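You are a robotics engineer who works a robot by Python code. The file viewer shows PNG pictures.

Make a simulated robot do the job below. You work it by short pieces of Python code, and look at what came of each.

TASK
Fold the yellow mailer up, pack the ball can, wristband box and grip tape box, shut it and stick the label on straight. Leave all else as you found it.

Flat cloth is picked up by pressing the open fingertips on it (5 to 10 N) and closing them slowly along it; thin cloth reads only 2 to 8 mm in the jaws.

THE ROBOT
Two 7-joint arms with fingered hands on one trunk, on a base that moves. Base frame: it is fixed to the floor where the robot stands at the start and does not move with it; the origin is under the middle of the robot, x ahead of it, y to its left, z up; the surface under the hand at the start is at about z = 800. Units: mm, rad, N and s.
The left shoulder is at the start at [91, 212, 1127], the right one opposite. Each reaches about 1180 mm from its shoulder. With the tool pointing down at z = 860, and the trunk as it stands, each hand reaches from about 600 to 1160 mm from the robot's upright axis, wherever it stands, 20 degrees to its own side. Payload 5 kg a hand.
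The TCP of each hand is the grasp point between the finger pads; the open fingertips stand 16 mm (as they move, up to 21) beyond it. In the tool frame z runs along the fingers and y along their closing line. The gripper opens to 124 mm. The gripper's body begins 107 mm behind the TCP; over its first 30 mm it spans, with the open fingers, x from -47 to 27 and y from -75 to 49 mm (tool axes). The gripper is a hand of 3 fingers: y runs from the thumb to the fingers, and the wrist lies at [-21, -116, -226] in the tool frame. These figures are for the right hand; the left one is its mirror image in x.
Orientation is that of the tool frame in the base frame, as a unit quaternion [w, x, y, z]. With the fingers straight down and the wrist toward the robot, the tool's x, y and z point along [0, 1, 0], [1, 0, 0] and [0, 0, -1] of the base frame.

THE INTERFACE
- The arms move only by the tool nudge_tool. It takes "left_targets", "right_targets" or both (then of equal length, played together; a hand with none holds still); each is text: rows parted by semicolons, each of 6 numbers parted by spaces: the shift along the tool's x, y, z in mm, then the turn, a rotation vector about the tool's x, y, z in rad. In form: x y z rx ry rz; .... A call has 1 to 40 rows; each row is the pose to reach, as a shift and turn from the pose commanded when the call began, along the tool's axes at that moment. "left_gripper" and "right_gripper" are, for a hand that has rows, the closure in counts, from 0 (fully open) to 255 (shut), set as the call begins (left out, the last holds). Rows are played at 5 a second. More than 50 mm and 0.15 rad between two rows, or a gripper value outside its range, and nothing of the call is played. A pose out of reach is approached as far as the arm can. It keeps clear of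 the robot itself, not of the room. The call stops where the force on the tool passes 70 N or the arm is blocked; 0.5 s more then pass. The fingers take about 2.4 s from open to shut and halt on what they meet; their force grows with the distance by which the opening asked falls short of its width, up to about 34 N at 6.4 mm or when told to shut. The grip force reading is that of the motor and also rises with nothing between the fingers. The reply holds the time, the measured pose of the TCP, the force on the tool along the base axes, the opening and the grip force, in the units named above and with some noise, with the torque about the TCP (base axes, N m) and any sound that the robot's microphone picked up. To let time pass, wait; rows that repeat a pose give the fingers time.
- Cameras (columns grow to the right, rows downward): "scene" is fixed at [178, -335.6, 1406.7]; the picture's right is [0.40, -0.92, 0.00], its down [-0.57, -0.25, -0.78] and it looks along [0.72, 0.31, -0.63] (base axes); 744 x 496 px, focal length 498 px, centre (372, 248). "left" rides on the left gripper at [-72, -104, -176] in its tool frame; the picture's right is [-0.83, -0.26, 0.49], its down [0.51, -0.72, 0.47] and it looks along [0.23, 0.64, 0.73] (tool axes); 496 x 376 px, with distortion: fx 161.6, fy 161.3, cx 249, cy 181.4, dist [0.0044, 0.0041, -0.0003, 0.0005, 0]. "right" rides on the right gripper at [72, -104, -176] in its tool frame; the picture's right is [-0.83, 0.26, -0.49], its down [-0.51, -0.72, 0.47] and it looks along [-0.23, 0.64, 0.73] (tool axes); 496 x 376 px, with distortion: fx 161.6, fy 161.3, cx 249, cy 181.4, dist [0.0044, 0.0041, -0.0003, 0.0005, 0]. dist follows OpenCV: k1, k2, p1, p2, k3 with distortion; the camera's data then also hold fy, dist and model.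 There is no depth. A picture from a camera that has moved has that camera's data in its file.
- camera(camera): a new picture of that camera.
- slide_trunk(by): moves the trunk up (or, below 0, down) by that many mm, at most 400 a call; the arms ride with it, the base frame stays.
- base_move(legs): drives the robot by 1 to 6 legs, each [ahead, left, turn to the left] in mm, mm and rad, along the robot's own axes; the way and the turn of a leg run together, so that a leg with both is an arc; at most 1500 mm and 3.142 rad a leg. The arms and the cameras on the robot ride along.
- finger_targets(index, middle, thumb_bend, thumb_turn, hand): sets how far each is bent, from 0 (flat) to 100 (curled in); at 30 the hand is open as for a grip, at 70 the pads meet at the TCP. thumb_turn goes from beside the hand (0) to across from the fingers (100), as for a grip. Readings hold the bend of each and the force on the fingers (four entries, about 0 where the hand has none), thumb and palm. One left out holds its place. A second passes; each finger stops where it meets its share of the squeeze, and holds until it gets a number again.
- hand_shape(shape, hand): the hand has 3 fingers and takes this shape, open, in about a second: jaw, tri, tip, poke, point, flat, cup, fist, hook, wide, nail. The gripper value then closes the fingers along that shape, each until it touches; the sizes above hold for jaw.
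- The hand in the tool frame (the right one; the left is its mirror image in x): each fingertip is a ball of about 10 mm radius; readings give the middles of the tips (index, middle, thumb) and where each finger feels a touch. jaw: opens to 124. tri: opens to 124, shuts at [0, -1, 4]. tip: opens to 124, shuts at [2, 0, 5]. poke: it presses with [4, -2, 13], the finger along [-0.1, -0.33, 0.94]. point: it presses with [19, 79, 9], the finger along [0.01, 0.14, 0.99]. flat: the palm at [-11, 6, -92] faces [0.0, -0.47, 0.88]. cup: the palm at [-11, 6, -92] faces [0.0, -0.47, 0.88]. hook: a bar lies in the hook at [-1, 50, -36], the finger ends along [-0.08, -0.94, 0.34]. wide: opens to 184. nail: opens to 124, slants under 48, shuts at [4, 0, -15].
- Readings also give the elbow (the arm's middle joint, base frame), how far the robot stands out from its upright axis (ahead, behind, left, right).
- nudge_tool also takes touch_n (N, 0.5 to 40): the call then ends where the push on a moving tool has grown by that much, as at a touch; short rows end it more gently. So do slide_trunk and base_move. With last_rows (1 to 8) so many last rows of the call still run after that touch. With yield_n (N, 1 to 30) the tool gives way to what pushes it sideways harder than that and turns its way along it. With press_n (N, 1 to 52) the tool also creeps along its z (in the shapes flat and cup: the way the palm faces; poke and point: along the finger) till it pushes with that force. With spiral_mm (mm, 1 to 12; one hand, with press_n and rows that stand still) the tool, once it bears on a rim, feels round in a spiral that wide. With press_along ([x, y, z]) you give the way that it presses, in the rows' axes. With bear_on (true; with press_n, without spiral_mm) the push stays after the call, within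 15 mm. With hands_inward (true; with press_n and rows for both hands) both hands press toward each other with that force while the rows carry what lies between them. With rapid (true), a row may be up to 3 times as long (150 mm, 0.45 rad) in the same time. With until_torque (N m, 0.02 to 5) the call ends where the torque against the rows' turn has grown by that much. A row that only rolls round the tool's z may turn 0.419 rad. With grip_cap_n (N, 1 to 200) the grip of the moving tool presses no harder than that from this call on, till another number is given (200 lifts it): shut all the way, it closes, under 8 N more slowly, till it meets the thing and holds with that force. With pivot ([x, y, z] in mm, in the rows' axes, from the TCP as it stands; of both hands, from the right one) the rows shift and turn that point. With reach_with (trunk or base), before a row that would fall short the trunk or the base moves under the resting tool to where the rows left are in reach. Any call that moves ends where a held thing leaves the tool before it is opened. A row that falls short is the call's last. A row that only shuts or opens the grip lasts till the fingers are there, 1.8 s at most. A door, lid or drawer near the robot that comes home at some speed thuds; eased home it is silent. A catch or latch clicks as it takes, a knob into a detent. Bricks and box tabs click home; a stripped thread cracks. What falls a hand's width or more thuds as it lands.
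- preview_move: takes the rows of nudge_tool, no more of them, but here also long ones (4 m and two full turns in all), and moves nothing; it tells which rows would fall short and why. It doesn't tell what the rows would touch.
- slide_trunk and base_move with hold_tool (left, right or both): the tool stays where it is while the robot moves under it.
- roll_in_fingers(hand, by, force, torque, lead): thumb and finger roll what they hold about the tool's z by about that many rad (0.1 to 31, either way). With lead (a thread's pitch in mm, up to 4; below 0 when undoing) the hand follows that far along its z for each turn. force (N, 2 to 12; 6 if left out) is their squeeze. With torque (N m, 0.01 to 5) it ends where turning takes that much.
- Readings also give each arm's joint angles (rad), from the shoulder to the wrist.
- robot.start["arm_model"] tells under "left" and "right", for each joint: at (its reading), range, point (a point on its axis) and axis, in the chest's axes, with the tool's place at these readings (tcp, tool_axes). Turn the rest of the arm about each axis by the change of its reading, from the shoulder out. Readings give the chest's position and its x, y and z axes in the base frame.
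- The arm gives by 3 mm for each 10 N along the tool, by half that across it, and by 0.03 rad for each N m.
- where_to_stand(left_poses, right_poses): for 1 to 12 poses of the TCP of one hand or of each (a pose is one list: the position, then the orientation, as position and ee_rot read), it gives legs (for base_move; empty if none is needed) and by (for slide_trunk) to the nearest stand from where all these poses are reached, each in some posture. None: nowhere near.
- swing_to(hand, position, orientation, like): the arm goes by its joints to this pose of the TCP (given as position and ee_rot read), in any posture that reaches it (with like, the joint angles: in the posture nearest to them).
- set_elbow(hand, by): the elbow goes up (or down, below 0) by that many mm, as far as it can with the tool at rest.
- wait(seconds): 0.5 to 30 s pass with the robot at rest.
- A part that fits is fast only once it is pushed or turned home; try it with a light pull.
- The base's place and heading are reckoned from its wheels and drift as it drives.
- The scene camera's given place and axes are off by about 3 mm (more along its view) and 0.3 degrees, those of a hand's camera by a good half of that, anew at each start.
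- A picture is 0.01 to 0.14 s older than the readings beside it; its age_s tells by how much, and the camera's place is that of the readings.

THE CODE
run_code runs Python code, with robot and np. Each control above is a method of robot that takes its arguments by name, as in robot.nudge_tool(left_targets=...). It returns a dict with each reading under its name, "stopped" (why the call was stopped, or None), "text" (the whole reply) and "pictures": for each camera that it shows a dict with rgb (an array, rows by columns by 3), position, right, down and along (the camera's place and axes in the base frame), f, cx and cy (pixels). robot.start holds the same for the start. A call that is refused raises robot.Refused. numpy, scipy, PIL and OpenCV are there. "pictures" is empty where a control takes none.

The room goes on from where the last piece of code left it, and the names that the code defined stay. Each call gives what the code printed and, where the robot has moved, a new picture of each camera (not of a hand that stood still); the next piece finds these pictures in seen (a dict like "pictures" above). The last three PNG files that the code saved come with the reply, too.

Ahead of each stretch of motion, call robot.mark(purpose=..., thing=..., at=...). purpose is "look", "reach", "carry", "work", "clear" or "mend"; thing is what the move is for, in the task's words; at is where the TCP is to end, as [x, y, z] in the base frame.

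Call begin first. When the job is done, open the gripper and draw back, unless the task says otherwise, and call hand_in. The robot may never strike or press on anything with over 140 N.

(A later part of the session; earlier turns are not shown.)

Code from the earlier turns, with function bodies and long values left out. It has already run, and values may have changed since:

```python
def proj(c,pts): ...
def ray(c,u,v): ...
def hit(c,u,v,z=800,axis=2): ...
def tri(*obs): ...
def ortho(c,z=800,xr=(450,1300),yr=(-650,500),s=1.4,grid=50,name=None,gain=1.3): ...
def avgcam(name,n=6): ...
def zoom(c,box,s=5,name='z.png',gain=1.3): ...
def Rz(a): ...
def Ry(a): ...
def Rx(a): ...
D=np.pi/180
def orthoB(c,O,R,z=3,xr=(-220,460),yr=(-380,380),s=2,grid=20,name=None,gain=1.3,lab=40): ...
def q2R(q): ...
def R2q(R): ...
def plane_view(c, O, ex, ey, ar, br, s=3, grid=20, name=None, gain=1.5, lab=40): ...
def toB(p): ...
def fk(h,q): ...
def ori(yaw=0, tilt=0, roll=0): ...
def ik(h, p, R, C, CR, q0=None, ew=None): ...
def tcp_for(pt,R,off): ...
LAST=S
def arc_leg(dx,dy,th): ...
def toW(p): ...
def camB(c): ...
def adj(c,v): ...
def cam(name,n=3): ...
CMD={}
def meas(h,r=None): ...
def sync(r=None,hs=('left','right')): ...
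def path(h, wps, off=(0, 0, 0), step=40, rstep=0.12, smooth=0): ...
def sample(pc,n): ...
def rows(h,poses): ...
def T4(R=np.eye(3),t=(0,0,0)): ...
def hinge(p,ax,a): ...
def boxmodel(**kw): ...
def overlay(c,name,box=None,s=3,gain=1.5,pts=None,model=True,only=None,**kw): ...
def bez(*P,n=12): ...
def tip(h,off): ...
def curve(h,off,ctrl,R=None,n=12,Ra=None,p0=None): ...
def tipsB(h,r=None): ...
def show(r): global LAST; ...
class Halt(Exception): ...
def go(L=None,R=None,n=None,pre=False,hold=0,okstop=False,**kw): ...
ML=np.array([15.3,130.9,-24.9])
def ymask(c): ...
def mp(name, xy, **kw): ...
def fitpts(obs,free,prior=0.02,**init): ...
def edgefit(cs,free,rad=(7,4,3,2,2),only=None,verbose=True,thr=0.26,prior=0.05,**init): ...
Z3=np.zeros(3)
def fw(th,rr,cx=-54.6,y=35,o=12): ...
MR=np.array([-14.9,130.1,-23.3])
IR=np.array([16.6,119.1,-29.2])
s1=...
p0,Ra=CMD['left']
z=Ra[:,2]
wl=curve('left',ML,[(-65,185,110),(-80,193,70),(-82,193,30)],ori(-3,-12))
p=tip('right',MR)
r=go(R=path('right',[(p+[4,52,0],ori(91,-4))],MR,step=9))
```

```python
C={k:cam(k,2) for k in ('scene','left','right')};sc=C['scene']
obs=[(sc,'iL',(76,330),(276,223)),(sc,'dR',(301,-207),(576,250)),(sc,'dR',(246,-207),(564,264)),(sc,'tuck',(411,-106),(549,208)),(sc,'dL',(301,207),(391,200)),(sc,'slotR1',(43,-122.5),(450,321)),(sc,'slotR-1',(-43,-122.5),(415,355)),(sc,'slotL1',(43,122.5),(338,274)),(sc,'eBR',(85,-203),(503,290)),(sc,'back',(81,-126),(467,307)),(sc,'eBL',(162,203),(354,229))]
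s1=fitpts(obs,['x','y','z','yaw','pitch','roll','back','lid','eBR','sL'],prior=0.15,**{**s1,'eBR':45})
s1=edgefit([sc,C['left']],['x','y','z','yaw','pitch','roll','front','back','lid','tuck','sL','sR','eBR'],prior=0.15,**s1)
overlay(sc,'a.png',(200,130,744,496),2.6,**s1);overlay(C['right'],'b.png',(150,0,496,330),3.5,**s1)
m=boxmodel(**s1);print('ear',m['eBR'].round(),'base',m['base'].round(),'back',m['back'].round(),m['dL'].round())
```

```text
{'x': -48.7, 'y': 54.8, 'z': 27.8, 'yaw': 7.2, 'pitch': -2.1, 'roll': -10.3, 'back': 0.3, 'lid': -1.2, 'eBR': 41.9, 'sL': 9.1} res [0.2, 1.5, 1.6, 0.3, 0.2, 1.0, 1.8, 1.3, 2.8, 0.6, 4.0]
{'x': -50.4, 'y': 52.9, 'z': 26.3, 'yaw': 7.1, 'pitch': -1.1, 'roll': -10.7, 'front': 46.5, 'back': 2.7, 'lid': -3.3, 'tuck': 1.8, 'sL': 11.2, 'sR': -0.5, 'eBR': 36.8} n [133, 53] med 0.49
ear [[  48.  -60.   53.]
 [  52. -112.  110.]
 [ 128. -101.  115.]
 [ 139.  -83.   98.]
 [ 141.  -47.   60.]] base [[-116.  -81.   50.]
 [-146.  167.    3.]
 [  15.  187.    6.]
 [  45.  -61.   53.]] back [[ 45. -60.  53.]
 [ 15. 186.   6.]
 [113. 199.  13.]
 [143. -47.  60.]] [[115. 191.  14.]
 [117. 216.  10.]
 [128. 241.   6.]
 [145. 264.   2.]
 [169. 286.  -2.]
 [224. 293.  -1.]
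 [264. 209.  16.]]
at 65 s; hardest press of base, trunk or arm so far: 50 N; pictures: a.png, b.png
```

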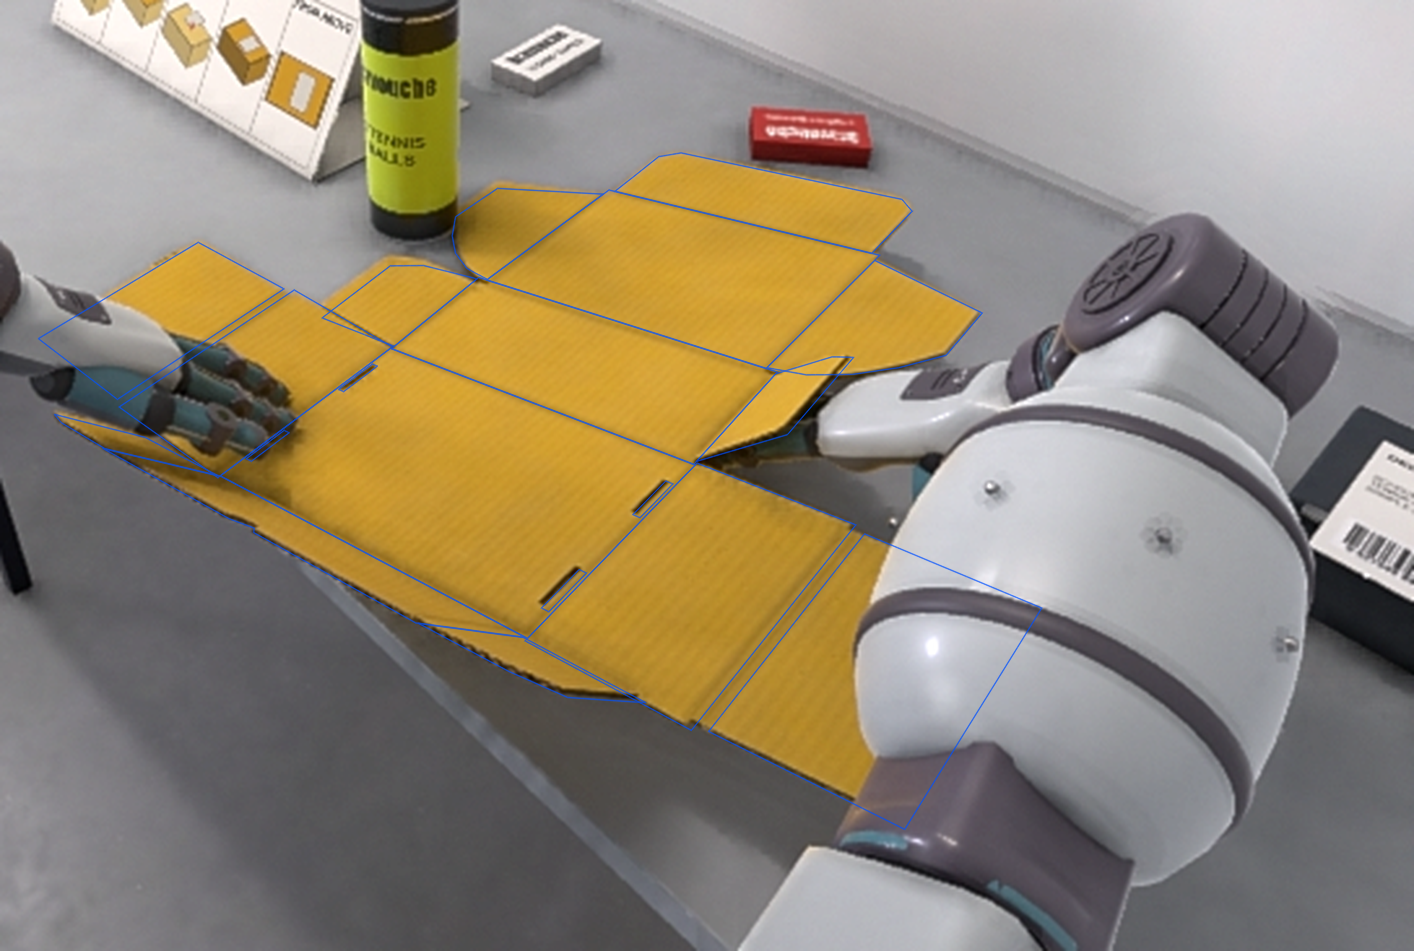

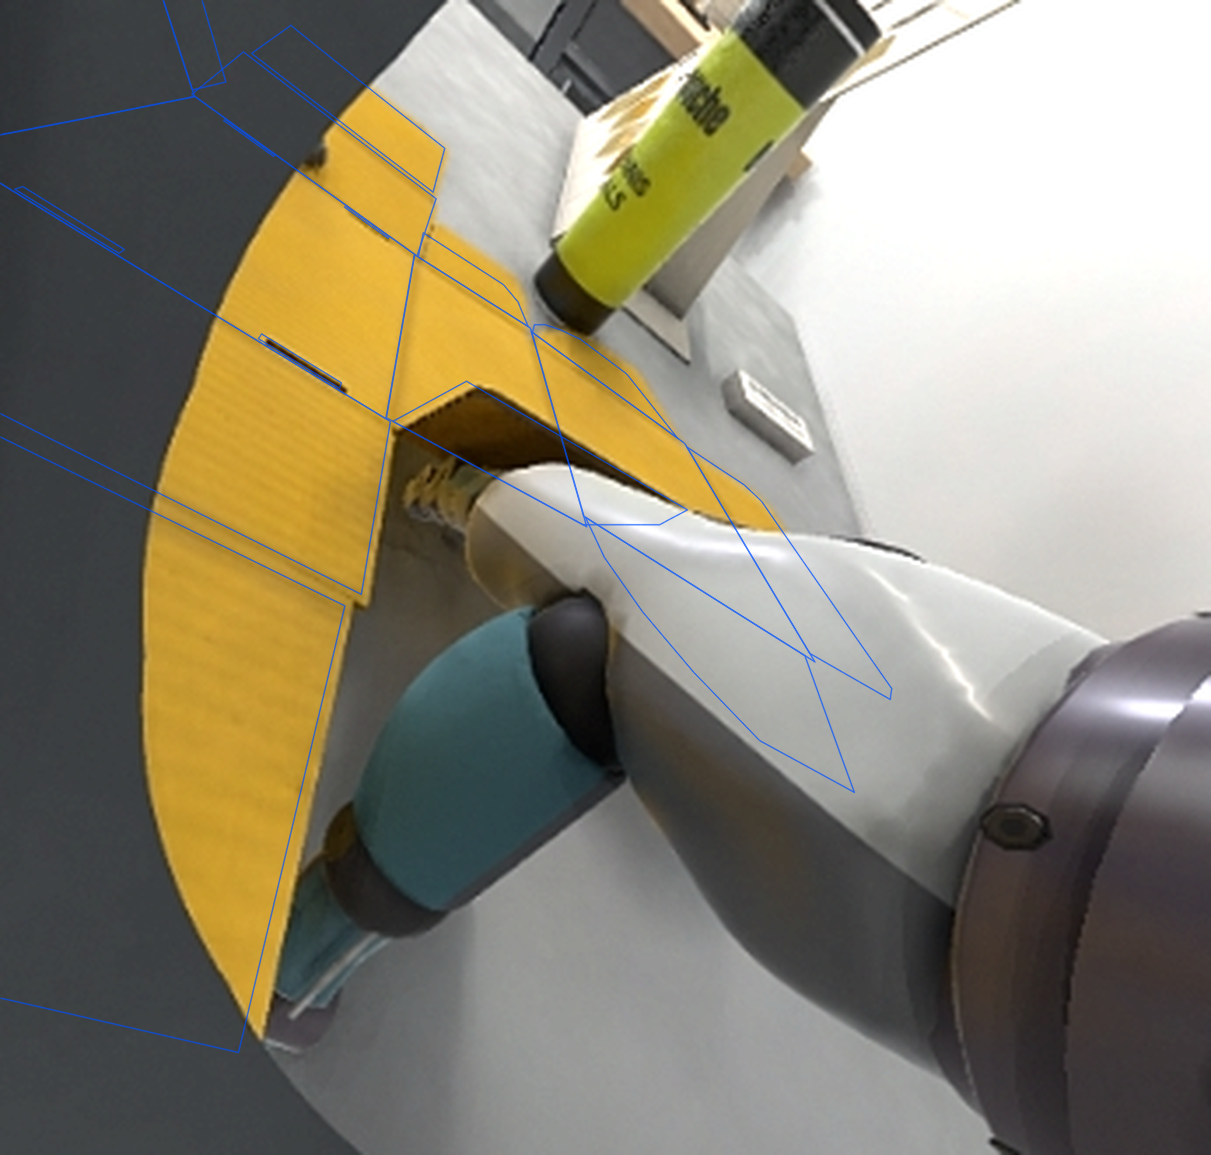

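```python
BX=dict(x=-50,y=52,yaw=7.1)
def b2t(p,B=None):
    B=B or BX;return Rz(B['yaw']*D)@np.array(p,float)+[B['x'],B['y'],0]
def t2b(p,B=None):
    B=B or BX;return Rz(B['yaw']*D).T@(np.array(p,float)-[B['x'],B['y'],0])
def orb(yaw=0,tilt=0,roll=0): return ori(yaw+BX['yaw'],tilt,roll)
print(t2b(tip('right',IR)),t2b(tip('left',ML)))
wl=[(b2t((-16,70,0)),orb(-8,-2)),(b2t((-18,5,-7)),orb(-8,9))]
wr=[(b2t((140,-104,24)),orb(86,-4))]
robot.mark(purpose='work',thing='yellow mailer',at=toW(wr[-1][0]-wr[-1][1]@IR).tolist())
r=go(path('left',wl,ML,step=14),path('right',wr,IR))
C={k:cam(k,2) for k in ('scene','left','right')};sc=C['scene']
```

```text
[ 114.70708287 -112.14770397   24.65294911] [-12.34214992 143.62684754   1.        ]
t=67.6 stop=None
 left: B[-192.    48.3  -36. ] F[-4.4 20.6 26.4] gap 0.0 g 0.1 elb[-598.  418.   26.] ff[11.5, 15.1, 0.2, 0.0, 4.9, 0.1] tips[[-82, 41, 33], [-69, 74, 27], [-136, 4, 39]]
 right: B[ 123.5 -155.9   -1.2] F[  7.6 -13.6  -0.6] gap 196.8 g 8.7 elb[-281. -316.  191.] ff[11.5, 0.1, 0.0, 0.1, 6.2, 0.6] tips[[100, -38, 19], [130, -23, 14], [143, -246, 14]]
   left_touch [[-16.2, 122.8, -29.8], [15.8, 135.2, -22.4], [-53.2, 68.7, -48.7]]
   right_touch [[19.3, 69.3, -84.9], None, [22.4, -32.6, -90.8]]
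  off by left [ 2.1  6.9 16.1]
  off by right [-1.4 -2.2 -4.4]
at 68 s; hardest press of base, trunk or arm so far: 50 N; pictures: scene, right, left
```

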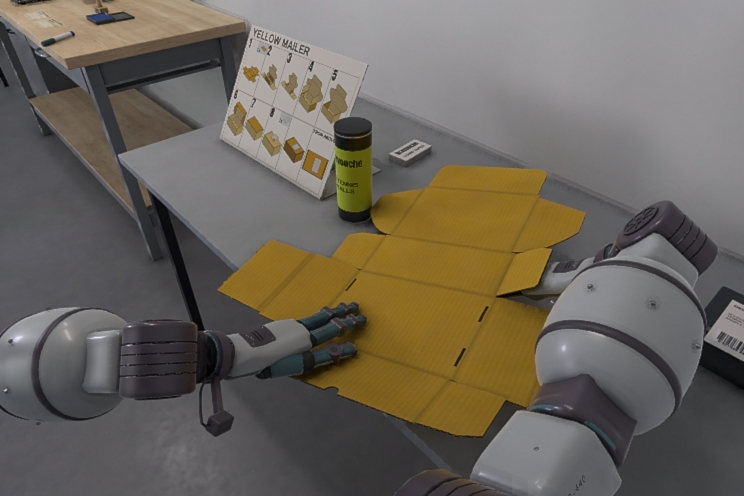

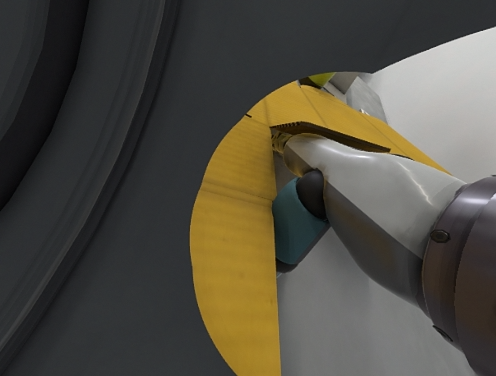

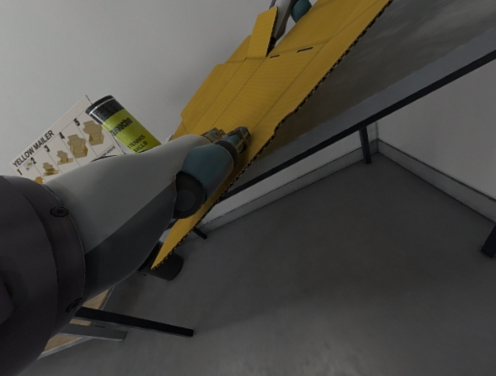

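```python
obs=[(sc,'iL',(76,330),(271,240)),(sc,'iL',(-76,330),(217,289)),(sc,'dR',(301,-207),(586,212)),(sc,'dR',(246,-207),(580,232)),(sc,'tuck',(411,-106),(545,171)),(sc,'dL',(301,207),(382,196)),(sc,'slotR1',(43,-122.5),(483,314)),(sc,'slotR-1',(-43,-122.5),(460,356)),(sc,'slotL1',(43,122.5),(350,285)),(sc,'eBR',(85,-203),(537,287)),(sc,'eBR',(162,-203),(552,250)),(sc,'back',(81,-126),(496,297)),(sc,'eBL',(162,203),(350,235)),(sc,'eFR',(-162,-203),(482,436)),(sc,'eFR',(-85,-203),(504,399))]
s1=fitpts(obs,['x','y','z','yaw','pitch','roll','back','lid','eBR','sL','front'],prior=0.1,**{**s1,'yaw':20,'front':15})
s1=edgefit([sc,C['left']],['x','y','z','yaw','pitch','roll','front','back','lid','tuck','sL','sR','eBR','eBL','dL'],prior=0.15,**s1)
overlay(sc,'a.png',(200,130,744,496),2.6,**s1);overlay(C['right'],'b.png',(150,0,496,376),3.2,**s1);overlay(C['left'],'c.png',(100,0,446,330),3.2,gain=2,**s1)
m=boxmodel(**s1);print('ear',m['eBR'].round(),'base',m['base'].round(),'back',m['back'].round(),'sR',m['sR'].round(),m['iR'].round())
p,R=meas('right');print([ (p+R@np.array(t)).round() for t in LAST['right_touch'] if t])
```

```text
{'x': -35.6, 'y': 7.8, 'z': 37.5, 'yaw': 16.8, 'pitch': -4.7, 'roll': -13.8, 'back': 6.9, 'lid': -3.2, 'eBR': 29.5, 'sL': 12.7, 'front': 18.0} res [0.7, 0.5, 0.7, 1.7, 0.3, 2.1, 0.1, 0.8, 0.9, 0.3, 1.0, 1.3, 0.7, 1.1, 1.9]
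{'x': -35.6, 'y': 6.2, 'z': 37.0, 'yaw': 17.2, 'pitch': -5.1, 'roll': -13.4, 'front': 18.7, 'back': 6.2, 'lid': -2.9, 'tuck': 1.4, 'sL': 12.5, 'sR': -3.3, 'eBR': 29.6, 'eBL': 2.1, 'dL': -3.0} n [131, 91] med 0.34
ear [[  78.  -87.   76.]
 [  87. -143.  128.]
 [ 159. -119.  143.]
 [ 167.  -97.  128.]
 [ 165.  -57.   94.]] base [[ -79. -136.   61.]
 [-147.  101.    2.]
 [   7.  149.   17.]
 [  76.  -89.   76.]] back [[ 75. -88.  75.]
 [  8. 148.  17.]
 [100. 179.  36.]
 [167. -57.  94.]] sR [[ -81. -137.   61.]
 [ -53. -232.   79.]
 [ 105. -184.   93.]
 [  77.  -88.   76.]] [[ -47. -238.   80.]
 [ -18. -327.   97.]
 [ 127. -282.  111.]
 [ 103. -191.   94.]]
[array([101., -82.,  79.]), array([ 105., -183.,   92.])]
at 68 s; hardest press of base, trunk or arm so far: 50 N; pictures: a.png, b.png, c.png
```

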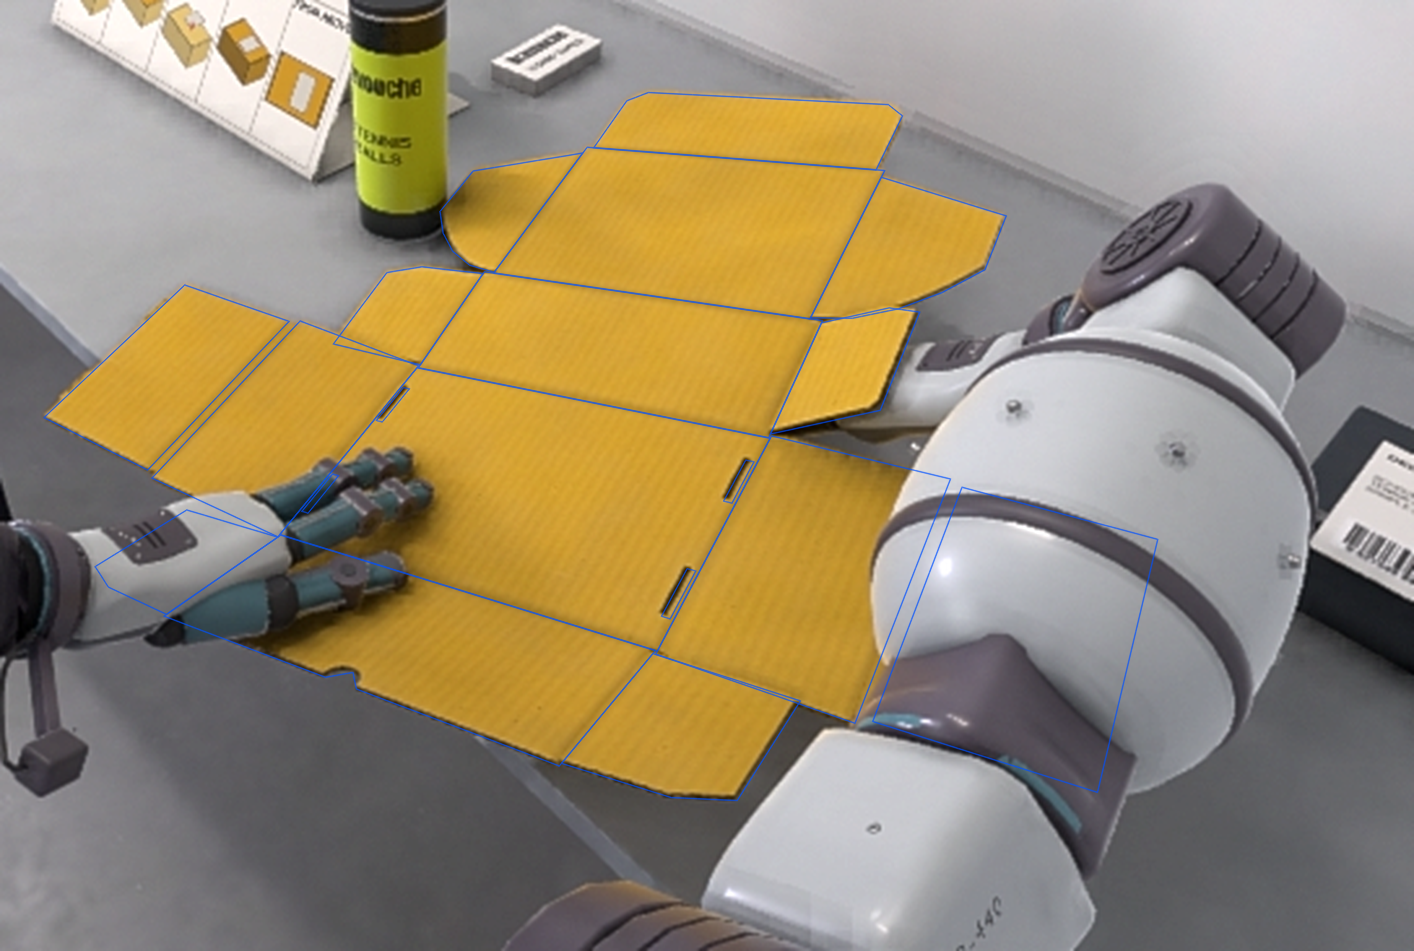

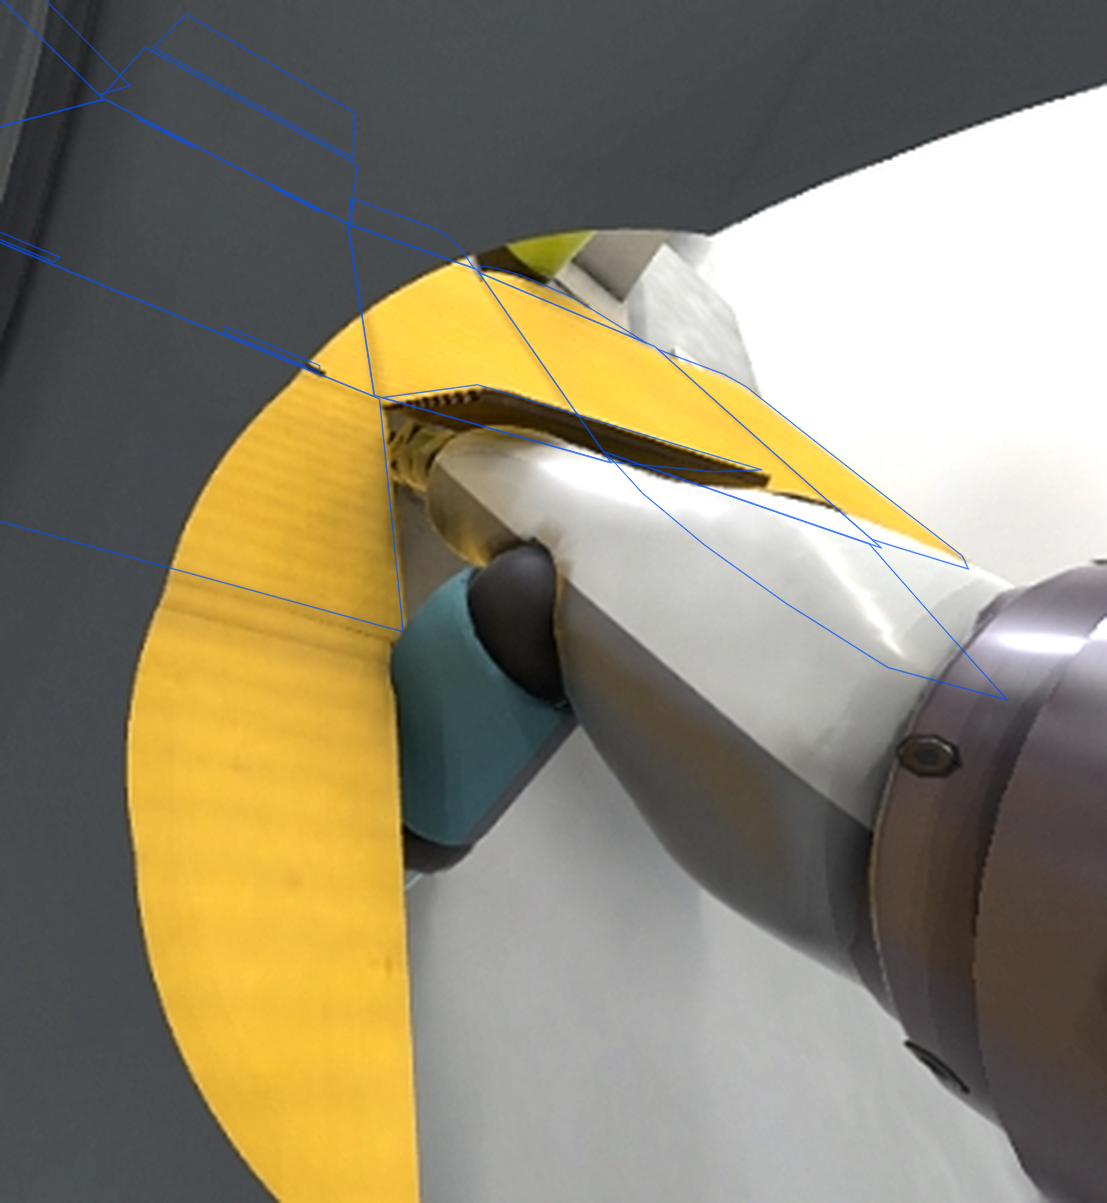

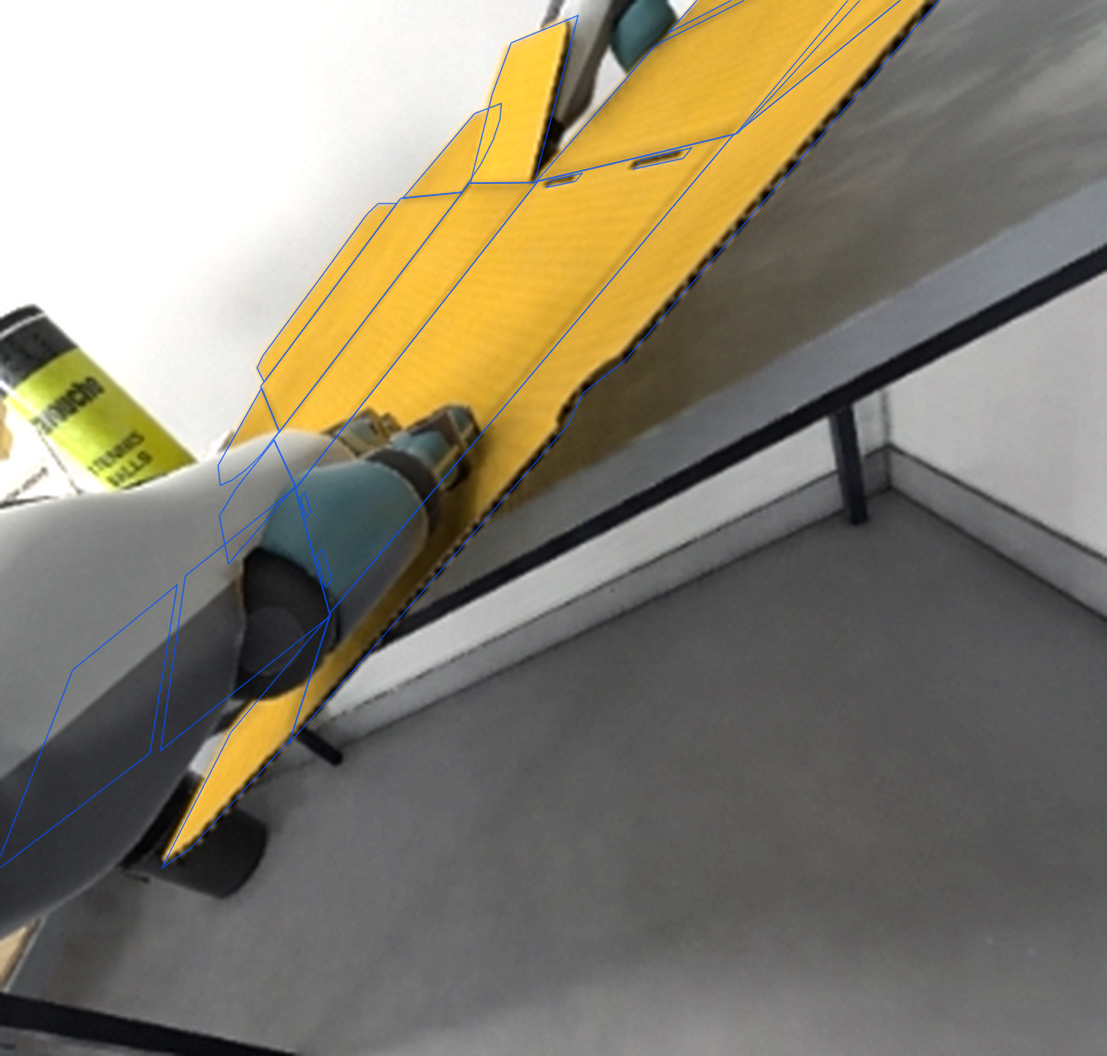

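```python
p=tip('right',IR);print(p)
robot.mark(purpose='work',thing='yellow mailer',at=toW(CMD['right'][0]+[35,-7,0]).tolist())
r=go(R=path('right',[((136,-46,23),ori(94,-4))],IR,step=7))
C={k:cam(k,2) for k in ('scene','left','right')};sc=C['scene']
```

```text
[101.78102488 -33.8983148   24.        ]
t=69.3 stop=None
 left: B[-189.8   45.3  -36. ] F[ 4.4 11.1 29. ] gap 119.0 g 0.0 elb[-595.  420.   26.] ff[11.9, 17.0, 0.0, 0.0, 0.9, 0.0] tips[[-83, 30, 23], [-69, 63, 20], [-137, -4, 38]]
 right: B[ 160.  -166.8   -3.8] F[ 0.4 -4.   0.9] gap 196.2 g 4.5 elb[-254. -296.  223.] ff[7.2, 1.2, 0.0, 0.0, 0.1, 0.7] tips[[136, -49, 12], [165, -32, 9], [189, -254, 14]]
   left_touch [[-19.2, 117.2, -22.5], [13.4, 129.6, -17.4], [-33.8, 3.5, -78.4]]
   right_touch [[19.4, 81.9, -73.8], [-13.8, 132.8, -16.1], None]
  off by right [-1.  -1.4 -6. ]
at 69 s; hardest press of base, trunk or arm so far: 50 N; pictures: scene, right, left
```

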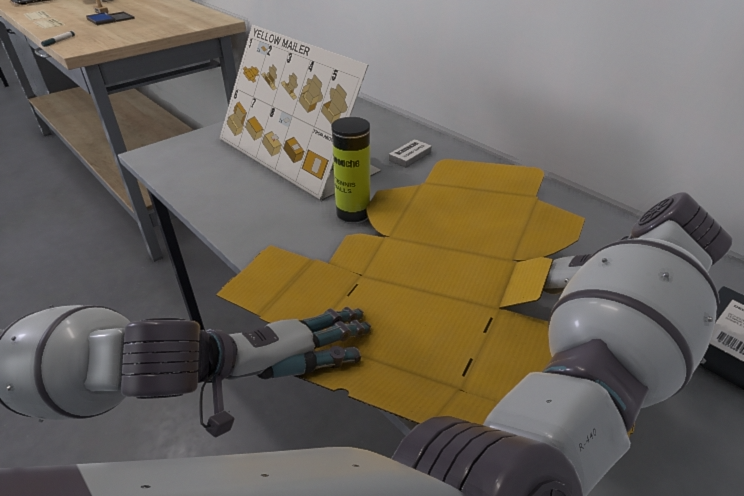

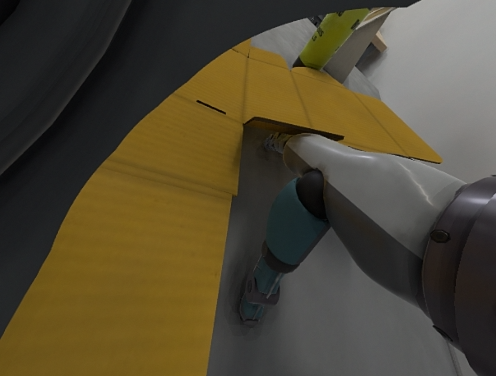

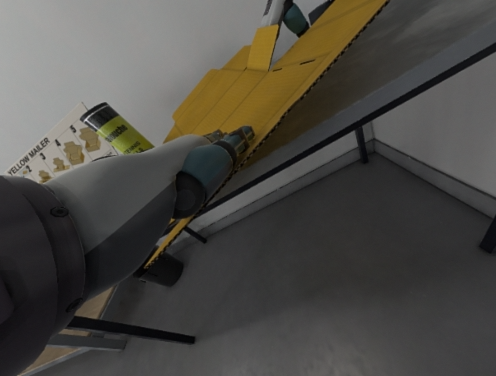

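```python
obs=[(sc,'iL',(76,330),(270,246)),(sc,'iL',(-76,330),(216,294)),(sc,'dR',(301,-207),(584,218)),(sc,'dR',(246,-207),(578,239)),(sc,'tuck',(411,-106),(542,171)),(sc,'dL',(301,207),(377,192)),(sc,'slotR1',(43,-122.5),(488,325)),(sc,'slotR-1',(-43,-122.5),(467,367)),(sc,'slotL1',(43,122.5),(352,290)),(sc,'eBR',(85,-203),(539,299)),(sc,'eBR',(162,-203),(552,260)),(sc,'back',(81,-126),(500,308)),(sc,'eBL',(162,203),(347,236))]
s1=fitpts(obs,['x','y','z','yaw','pitch','roll','back','lid','eBR','sL'],prior=0.1,**{**s1,'back':15})
s1=edgefit([sc,C['left']],['x','y','z','yaw','pitch','roll','front','back','lid','tuck','sL','sR','eBR','eBL','dL'],prior=0.15,**s1)
overlay(sc,'a.png',(200,130,744,496),2.6,**s1);overlay(C['right'],'b.png',(50,0,496,376),3,**s1)
m=boxmodel(**s1);print('ear',m['eBR'].round(),'base',m['base'].round(),'back',m['back'].round(),'sR',m['sR'].round(),m['dL'].round())
def touches(h):
    p,R=meas(h);return [ (p+R@np.array(t)).round().tolist() if t else None for t in LAST.get(h+'_touch',[])]
print(touches('right'),touches('left'))
```

```text
{'x': -32.9, 'y': 0.0, 'z': 24.8, 'yaw': 18.4, 'pitch': -2.0, 'roll': -9.8, 'back': 13.7, 'lid': -3.0, 'eBR': 35.4, 'sL': 9.0} res [0.7, 0.5, 1.1, 1.4, 0.3, 0.0, 0.3, 0.7, 0.4, 0.3, 1.4, 1.6, 0.7]
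{'x': -31.5, 'y': -1.4, 'z': 23.7, 'yaw': 18.8, 'pitch': -2.1, 'roll': -9.1, 'front': 21.5, 'back': 14.1, 'lid': -3.5, 'tuck': 2.0, 'sL': 8.7, 'sR': -1.4, 'eBR': 34.7, 'eBL': 2.3, 'dL': -3.1} n [113, 90] med 0.47
ear [[  87.  -92.   49.]
 [  94. -149.  101.]
 [ 163. -122.  122.]
 [ 172. -100.  109.]
 [ 172.  -60.   75.]] base [[ -68. -146.   43.]
 [-148.   91.    3.]
 [   5.  144.    9.]
 [  85.  -94.   49.]] back [[ 85. -93.  49.]
 [  6. 143.   9.]
 [ 95. 177.  36.]
 [173. -59.  76.]] sR [[ -70. -147.   43.]
 [ -39. -242.   56.]
 [ 119. -189.   62.]
 [  87.  -94.   49.]] [[ 98. 170.  38.]
 [ 95. 195.  33.]
 [101. 222.  31.]
 [113. 248.  31.]
 [131. 275.  33.]
 [181. 294.  45.]
 [235. 221.  70.]]
[[135.0, -80.0, 62.0], [164.0, -32.0, -0.0], None] [[-82.0, 30.0, 16.0], [-70.0, 63.0, 14.0], [-206.0, 12.0, 41.0]]
at 69 s; hardest press of base, trunk or arm so far: 50 N; pictures: a.png, b.png
```

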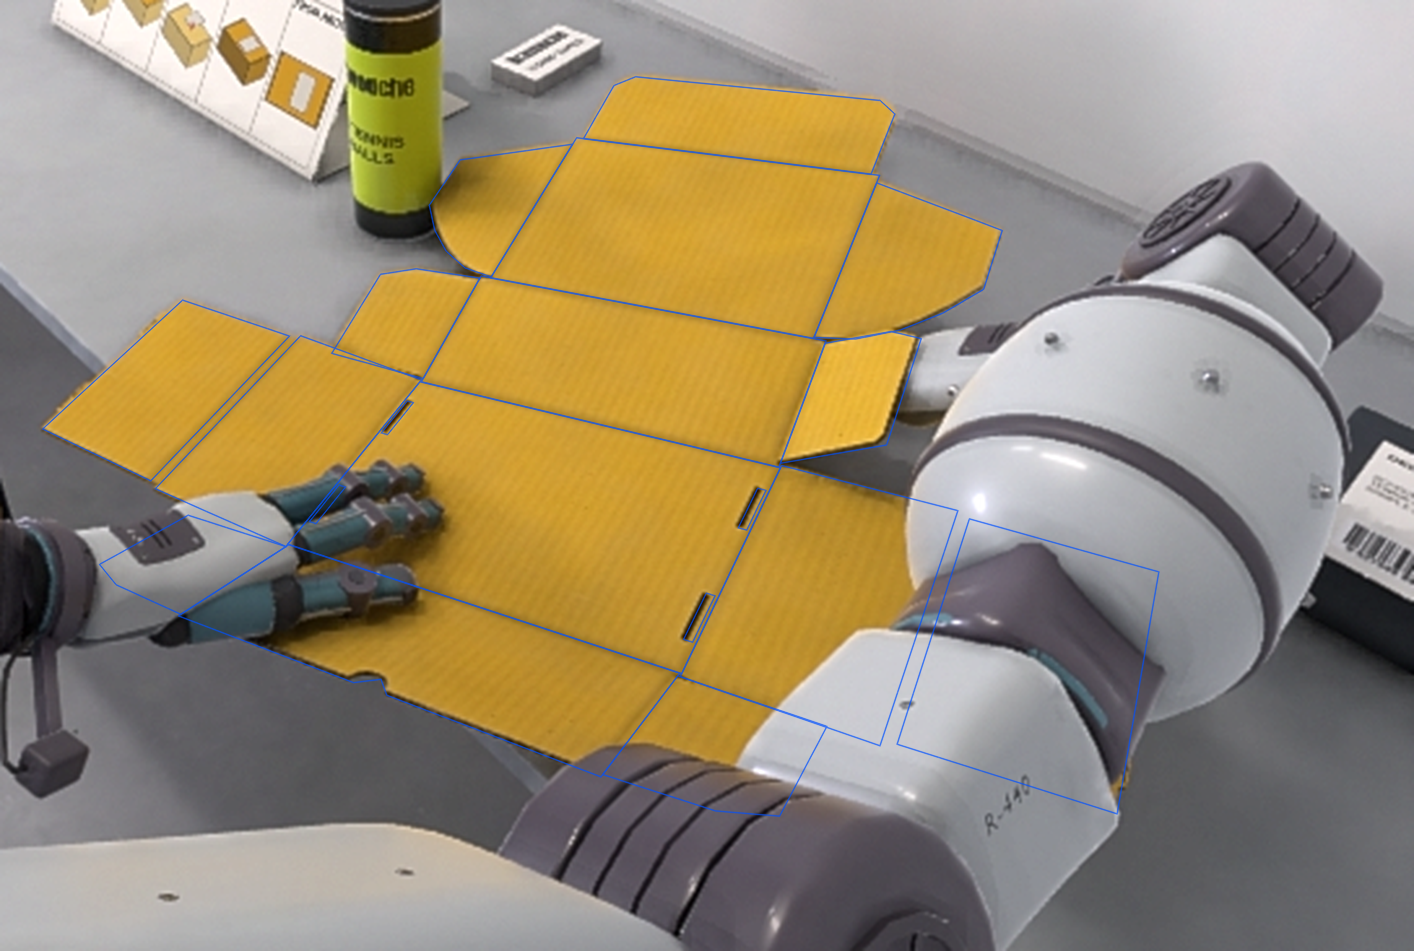

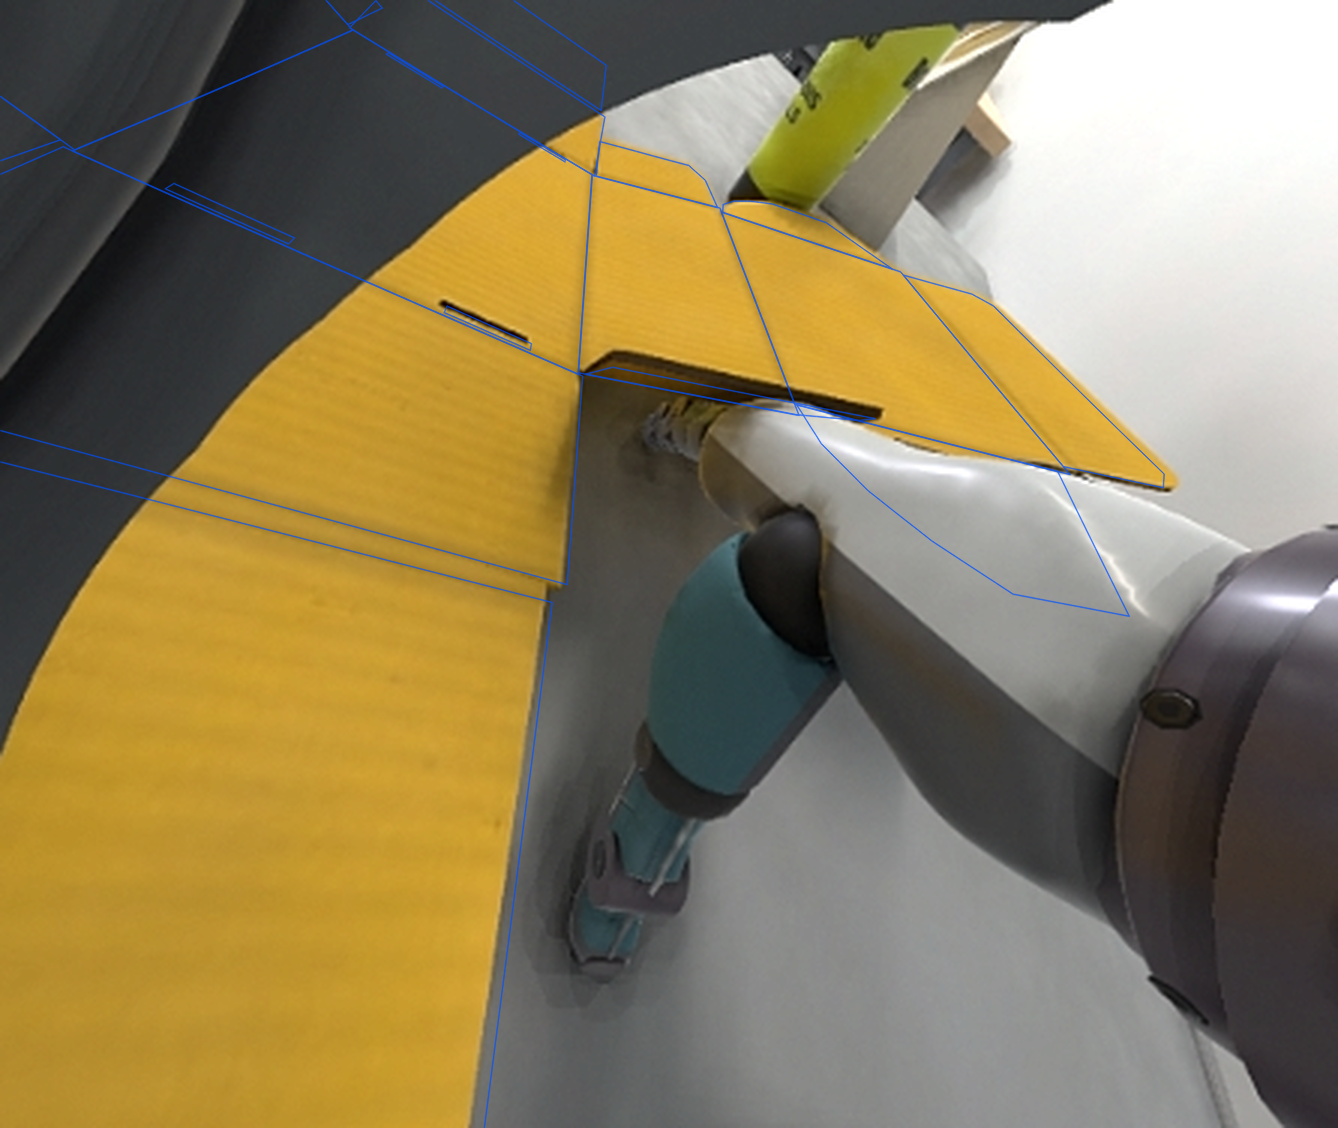

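```python
p=tip('left',ML)
robot.mark(purpose='work',thing='yellow mailer',at=toW(CMD['left'][0]+[10,0,-10]).tolist())
r=go(path('left',[(p+[12,-4,-10],None)],ML,step=3),path('right',[((134,-57,25),None)],IR))
print(touches('right'),touches('left'))
C={k:cam(k,2) for k in ('scene','left','right')};sc=C['scene']
```

```text
t=71.0 stop=None
 left: B[-184.8   39.8  -43.2] F[-13.   12.6  31.5] gap 119.0 g 0.1 elb[-596.  415.   24.] ff[12.0, 20.2, 0.0, 0.0, 0.8, 0.1] tips[[-80, 29, 19], [-67, 59, 16], [-133, -6, 34]]
 right: B[ 157.5 -176.6    0.6] F[ 2.8 -4.9 -1.5] gap 196.1 g 4.2 elb[-255. -305.  220.] ff[8.5, 0.1, 0.0, 0.0, 0.0, 0.5] tips[[137, -60, 16], [165, -44, 12], [186, -265, 20]]
   left_touch [[-16.6, 115.7, -21.8], [16.3, 129.0, -16.5], [-34.1, 2.4, -78.9]]
   right_touch [[22.0, 85.5, -70.2], None, None]
  off by left [-2.7  2.4 18.9]
  off by right [-1.5 -0.2 -3.6]
[[130.0, -86.0, 62.0], None, None] [[-80.0, 27.0, 11.0], [-66.0, 60.0, 9.0], [-204.0, 7.0, 34.0]]
at 71 s; hardest press of base, trunk or arm so far: 50 N; pictures: scene, right, left
```

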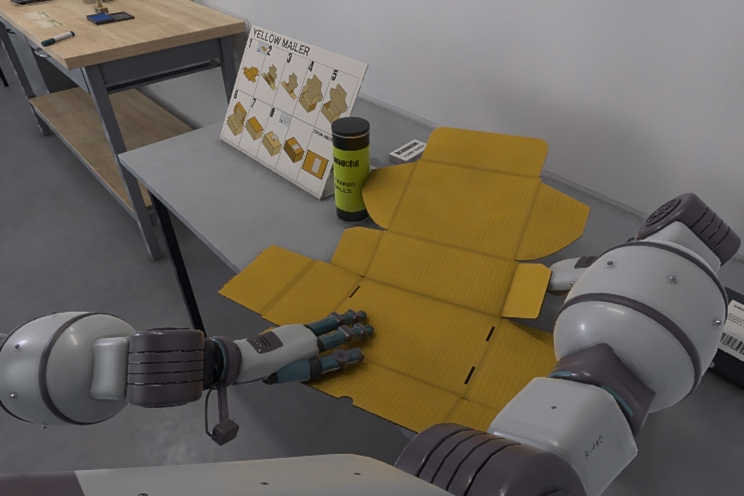

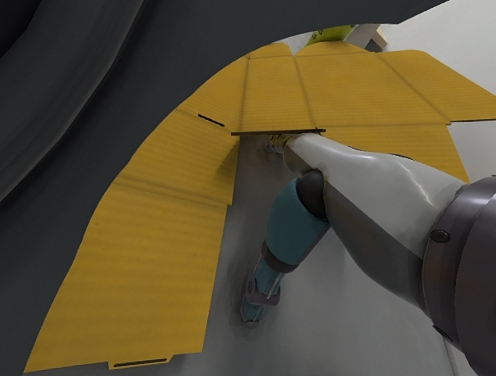

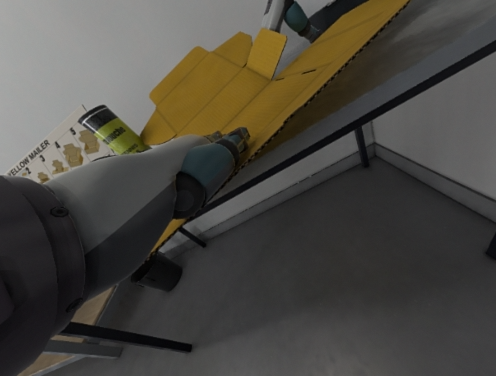

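```python
obs=[(sc,'iL',(76,330),(272,244)),(sc,'iL',(-76,330),(218,292)),(sc,'dR',(301,-207),(590,207)),(sc,'dR',(246,-207),(583,232)),(sc,'tuck',(411,-106),(546,142)),(sc,'dL',(301,207),(372,171)),(sc,'slotR1',(43,-122.5),(491,333)),(sc,'slotR-1',(-43,-122.5),(470,375)),(sc,'slotL1',(43,122.5),(354,292)),(sc,'eBR',(85,-203),(537,319)),(sc,'eBR',(162,-203),(551,270)),(sc,'back',(81,-126),(502,317)),(sc,'eBL',(162,203),(345,229))]
s1=fitpts(obs,['x','y','z','yaw','pitch','roll','back','lid','eBR','sL'],prior=0.1,**{**s1,'back':28})
s1=edgefit([sc,C['left']],['x','y','z','yaw','pitch','roll','front','back','lid','tuck','sL','sR','eBR','eBL','dL'],prior=0.15,**s1)
overlay(sc,'a.png',(200,100,744,496),2.6,**s1)
m=boxmodel(**s1);print('ear',m['eBR'].round(),'base',m['base'].round(),'back',m['back'].round(),'dL',m['dL'].round())
print('can top',hit(sc,350.5,125,195))
```

```text
{'x': -31.2, 'y': -5.5, 'z': 16.6, 'yaw': 17.9, 'pitch': -1.5, 'roll': -6.9, 'back': 34.2, 'lid': -6.9, 'eBR': 39.9, 'sL': 8.2} res [0.8, 0.1, 1.8, 2.5, 0.5, 0.5, 0.4, 0.3, 0.8, 0.2, 1.0, 0.8, 1.1]
{'x': -30.2, 'y': -3.3, 'z': 13.6, 'yaw': 18.2, 'pitch': -2.1, 'roll': -5.8, 'front': 19.7, 'back': 31.4, 'lid': -3.7, 'tuck': 2.7, 'sL': 6.4, 'sR': -1.5, 'eBR': 36.9, 'eBL': -0.6, 'dL': -3.4} n [119, 96] med 0.41
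ear [[  88.  -96.   33.]
 [  82. -158.   78.]
 [ 142. -135.  120.]
 [ 153. -111.  112.]
 [ 161.  -67.   85.]] base [[ -68. -149.   25.]
 [-146.   92.   -0.]
 [   8.  142.    6.]
 [  86.  -98.   31.]] back [[ 85. -97.  31.]
 [  8. 141.   6.]
 [ 85. 172.  60.]
 [162. -67.  86.]] dL [[ 88. 165.  62.]
 [ 85. 190.  60.]
 [ 90. 217.  63.]
 [100. 243.  70.]
 [116. 270.  80.]
 [161. 287. 107.]
 [210. 212. 136.]]
can top [143.45577754 328.10020869 195.        ]
at 71 s; hardest press of base, trunk or arm so far: 50 N; pictures: a.png
```

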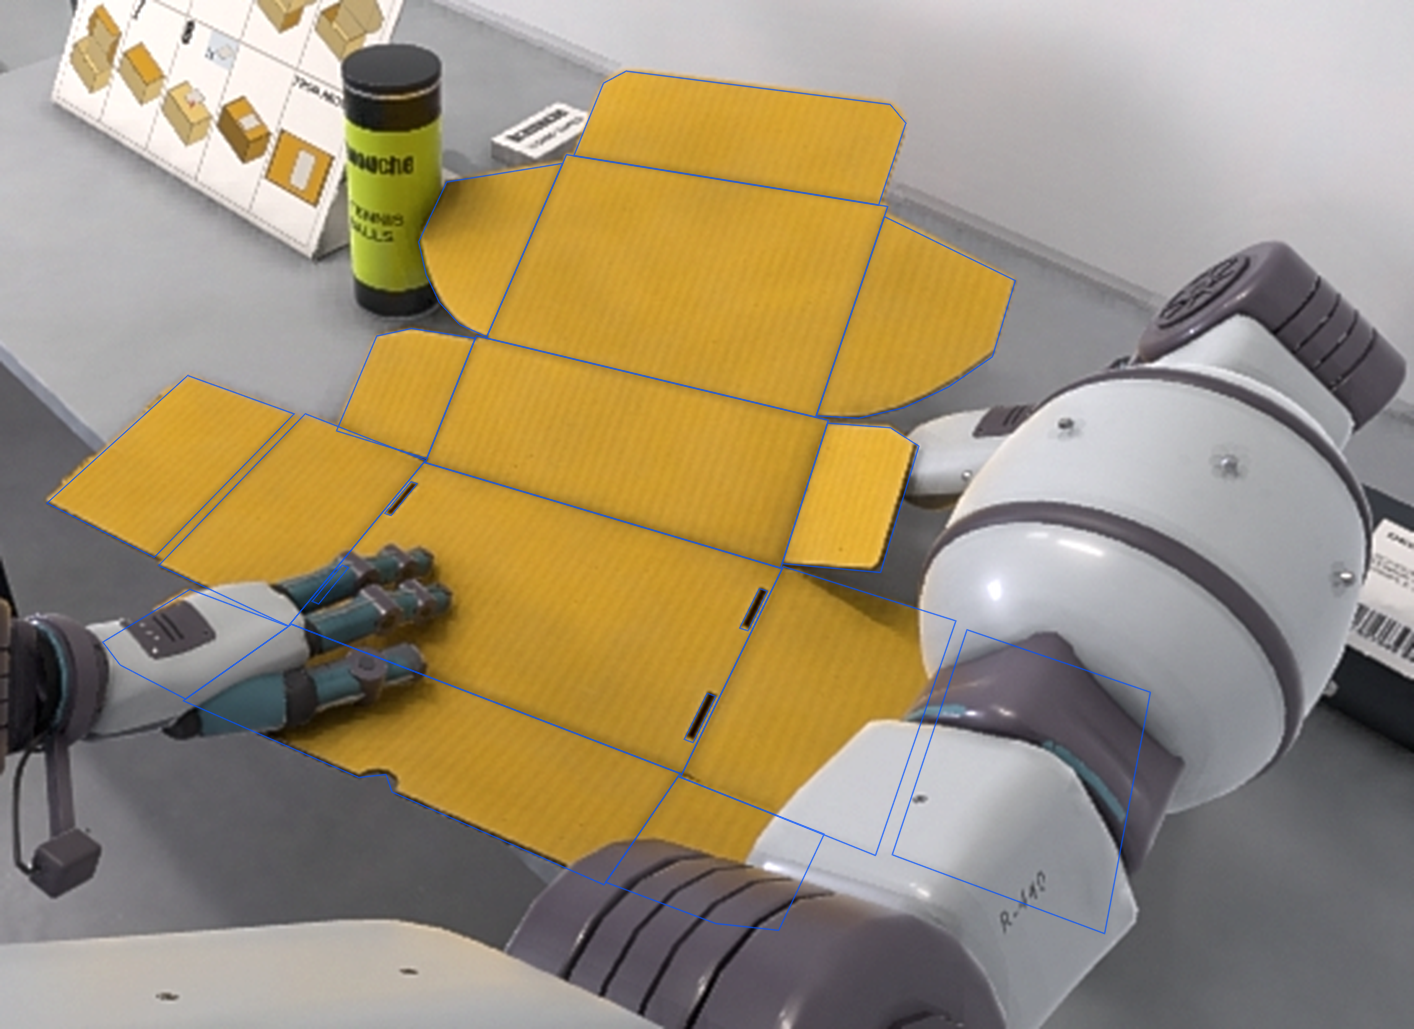

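```python
BX=dict(x=-31,y=-4,yaw=18.1)
wr=[(b2t(p),ori(a,-4)) for p,a in (((144,-104,34),95),((135,-102,53),97),((116,-100,68),99),((94,-100,75),101),((78,-100,77),102))]
p=tip('left',ML)
robot.mark(purpose='work',thing='yellow mailer',at=toW(wr[-1][0]-wr[-1][1]@IR).tolist())
r=go(path('left',[(p+[-5,5,4],None)],ML),path('right',wr,IR,step=9))
print(touches('right'),touches('left'),r['right_joint angles'])
C={k:cam(k,2) for k in ('scene','left','right')};sc=C['scene']
```

```text
t=71.9 stop=stopped in row 3 (right hand): the held thing left the tool; the commanded pose is now the measured one
 left: B[-183.    39.6  -37.5] F[-4.8  4.   9.4] gap 119.0 g 0.0 elb[-608.  416.   23.] ff[0.6, 10.0, 0.0, 0.0, 0.5, 0.0] tips[[-85, 25, 25], [-72, 52, 19], [-136, -7, 42]]
 right: B[ 163.5 -179.5    5.9] F[ 1.9 -2.1 -2.3] gap 197.4 g 2.5 elb[-252. -302.  229.] ff[3.3, 0.1, 0.0, 0.0, 0.1, 0.4] tips[[140, -60, 23], [170, -46, 16], [192, -267, 26]]
   left_touch [[-20.3, 111.1, -15.9], [7.4, 121.7, -10.3], [-23.4, -16.3, -90.9]]
   right_touch [[20.9, 86.0, -73.0], None, None]
   stopped in row 3 (right hand) the held thing left the tool; the commanded pose is now the measured one
  off by left [ 4.1 -2.8 20.6]
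  off by right [ 47.9  10.1 -50.3]
Traceback (most recent call last):
  File "code43", line 6, in <module>
    r=go(path('left',[(p+[-5,5,4],None)],ML),path('right',wr,IR,step=9))
  File "code14", line 31, in go
    if (r['stopped'] and not okstop and 'touch_n' not in kw) or short: raise Halt(str(r['stopped']))
                                                                       ^^^^^^^^^^^^^^^^^^^^^^^^^^^^^
Halt: stopped in row 3 (right hand): the held thing left the tool; the commanded pose is now the measured one
at 72 s; hardest press of base, trunk or arm so far: 50 N; pictures: scene, right, left
```

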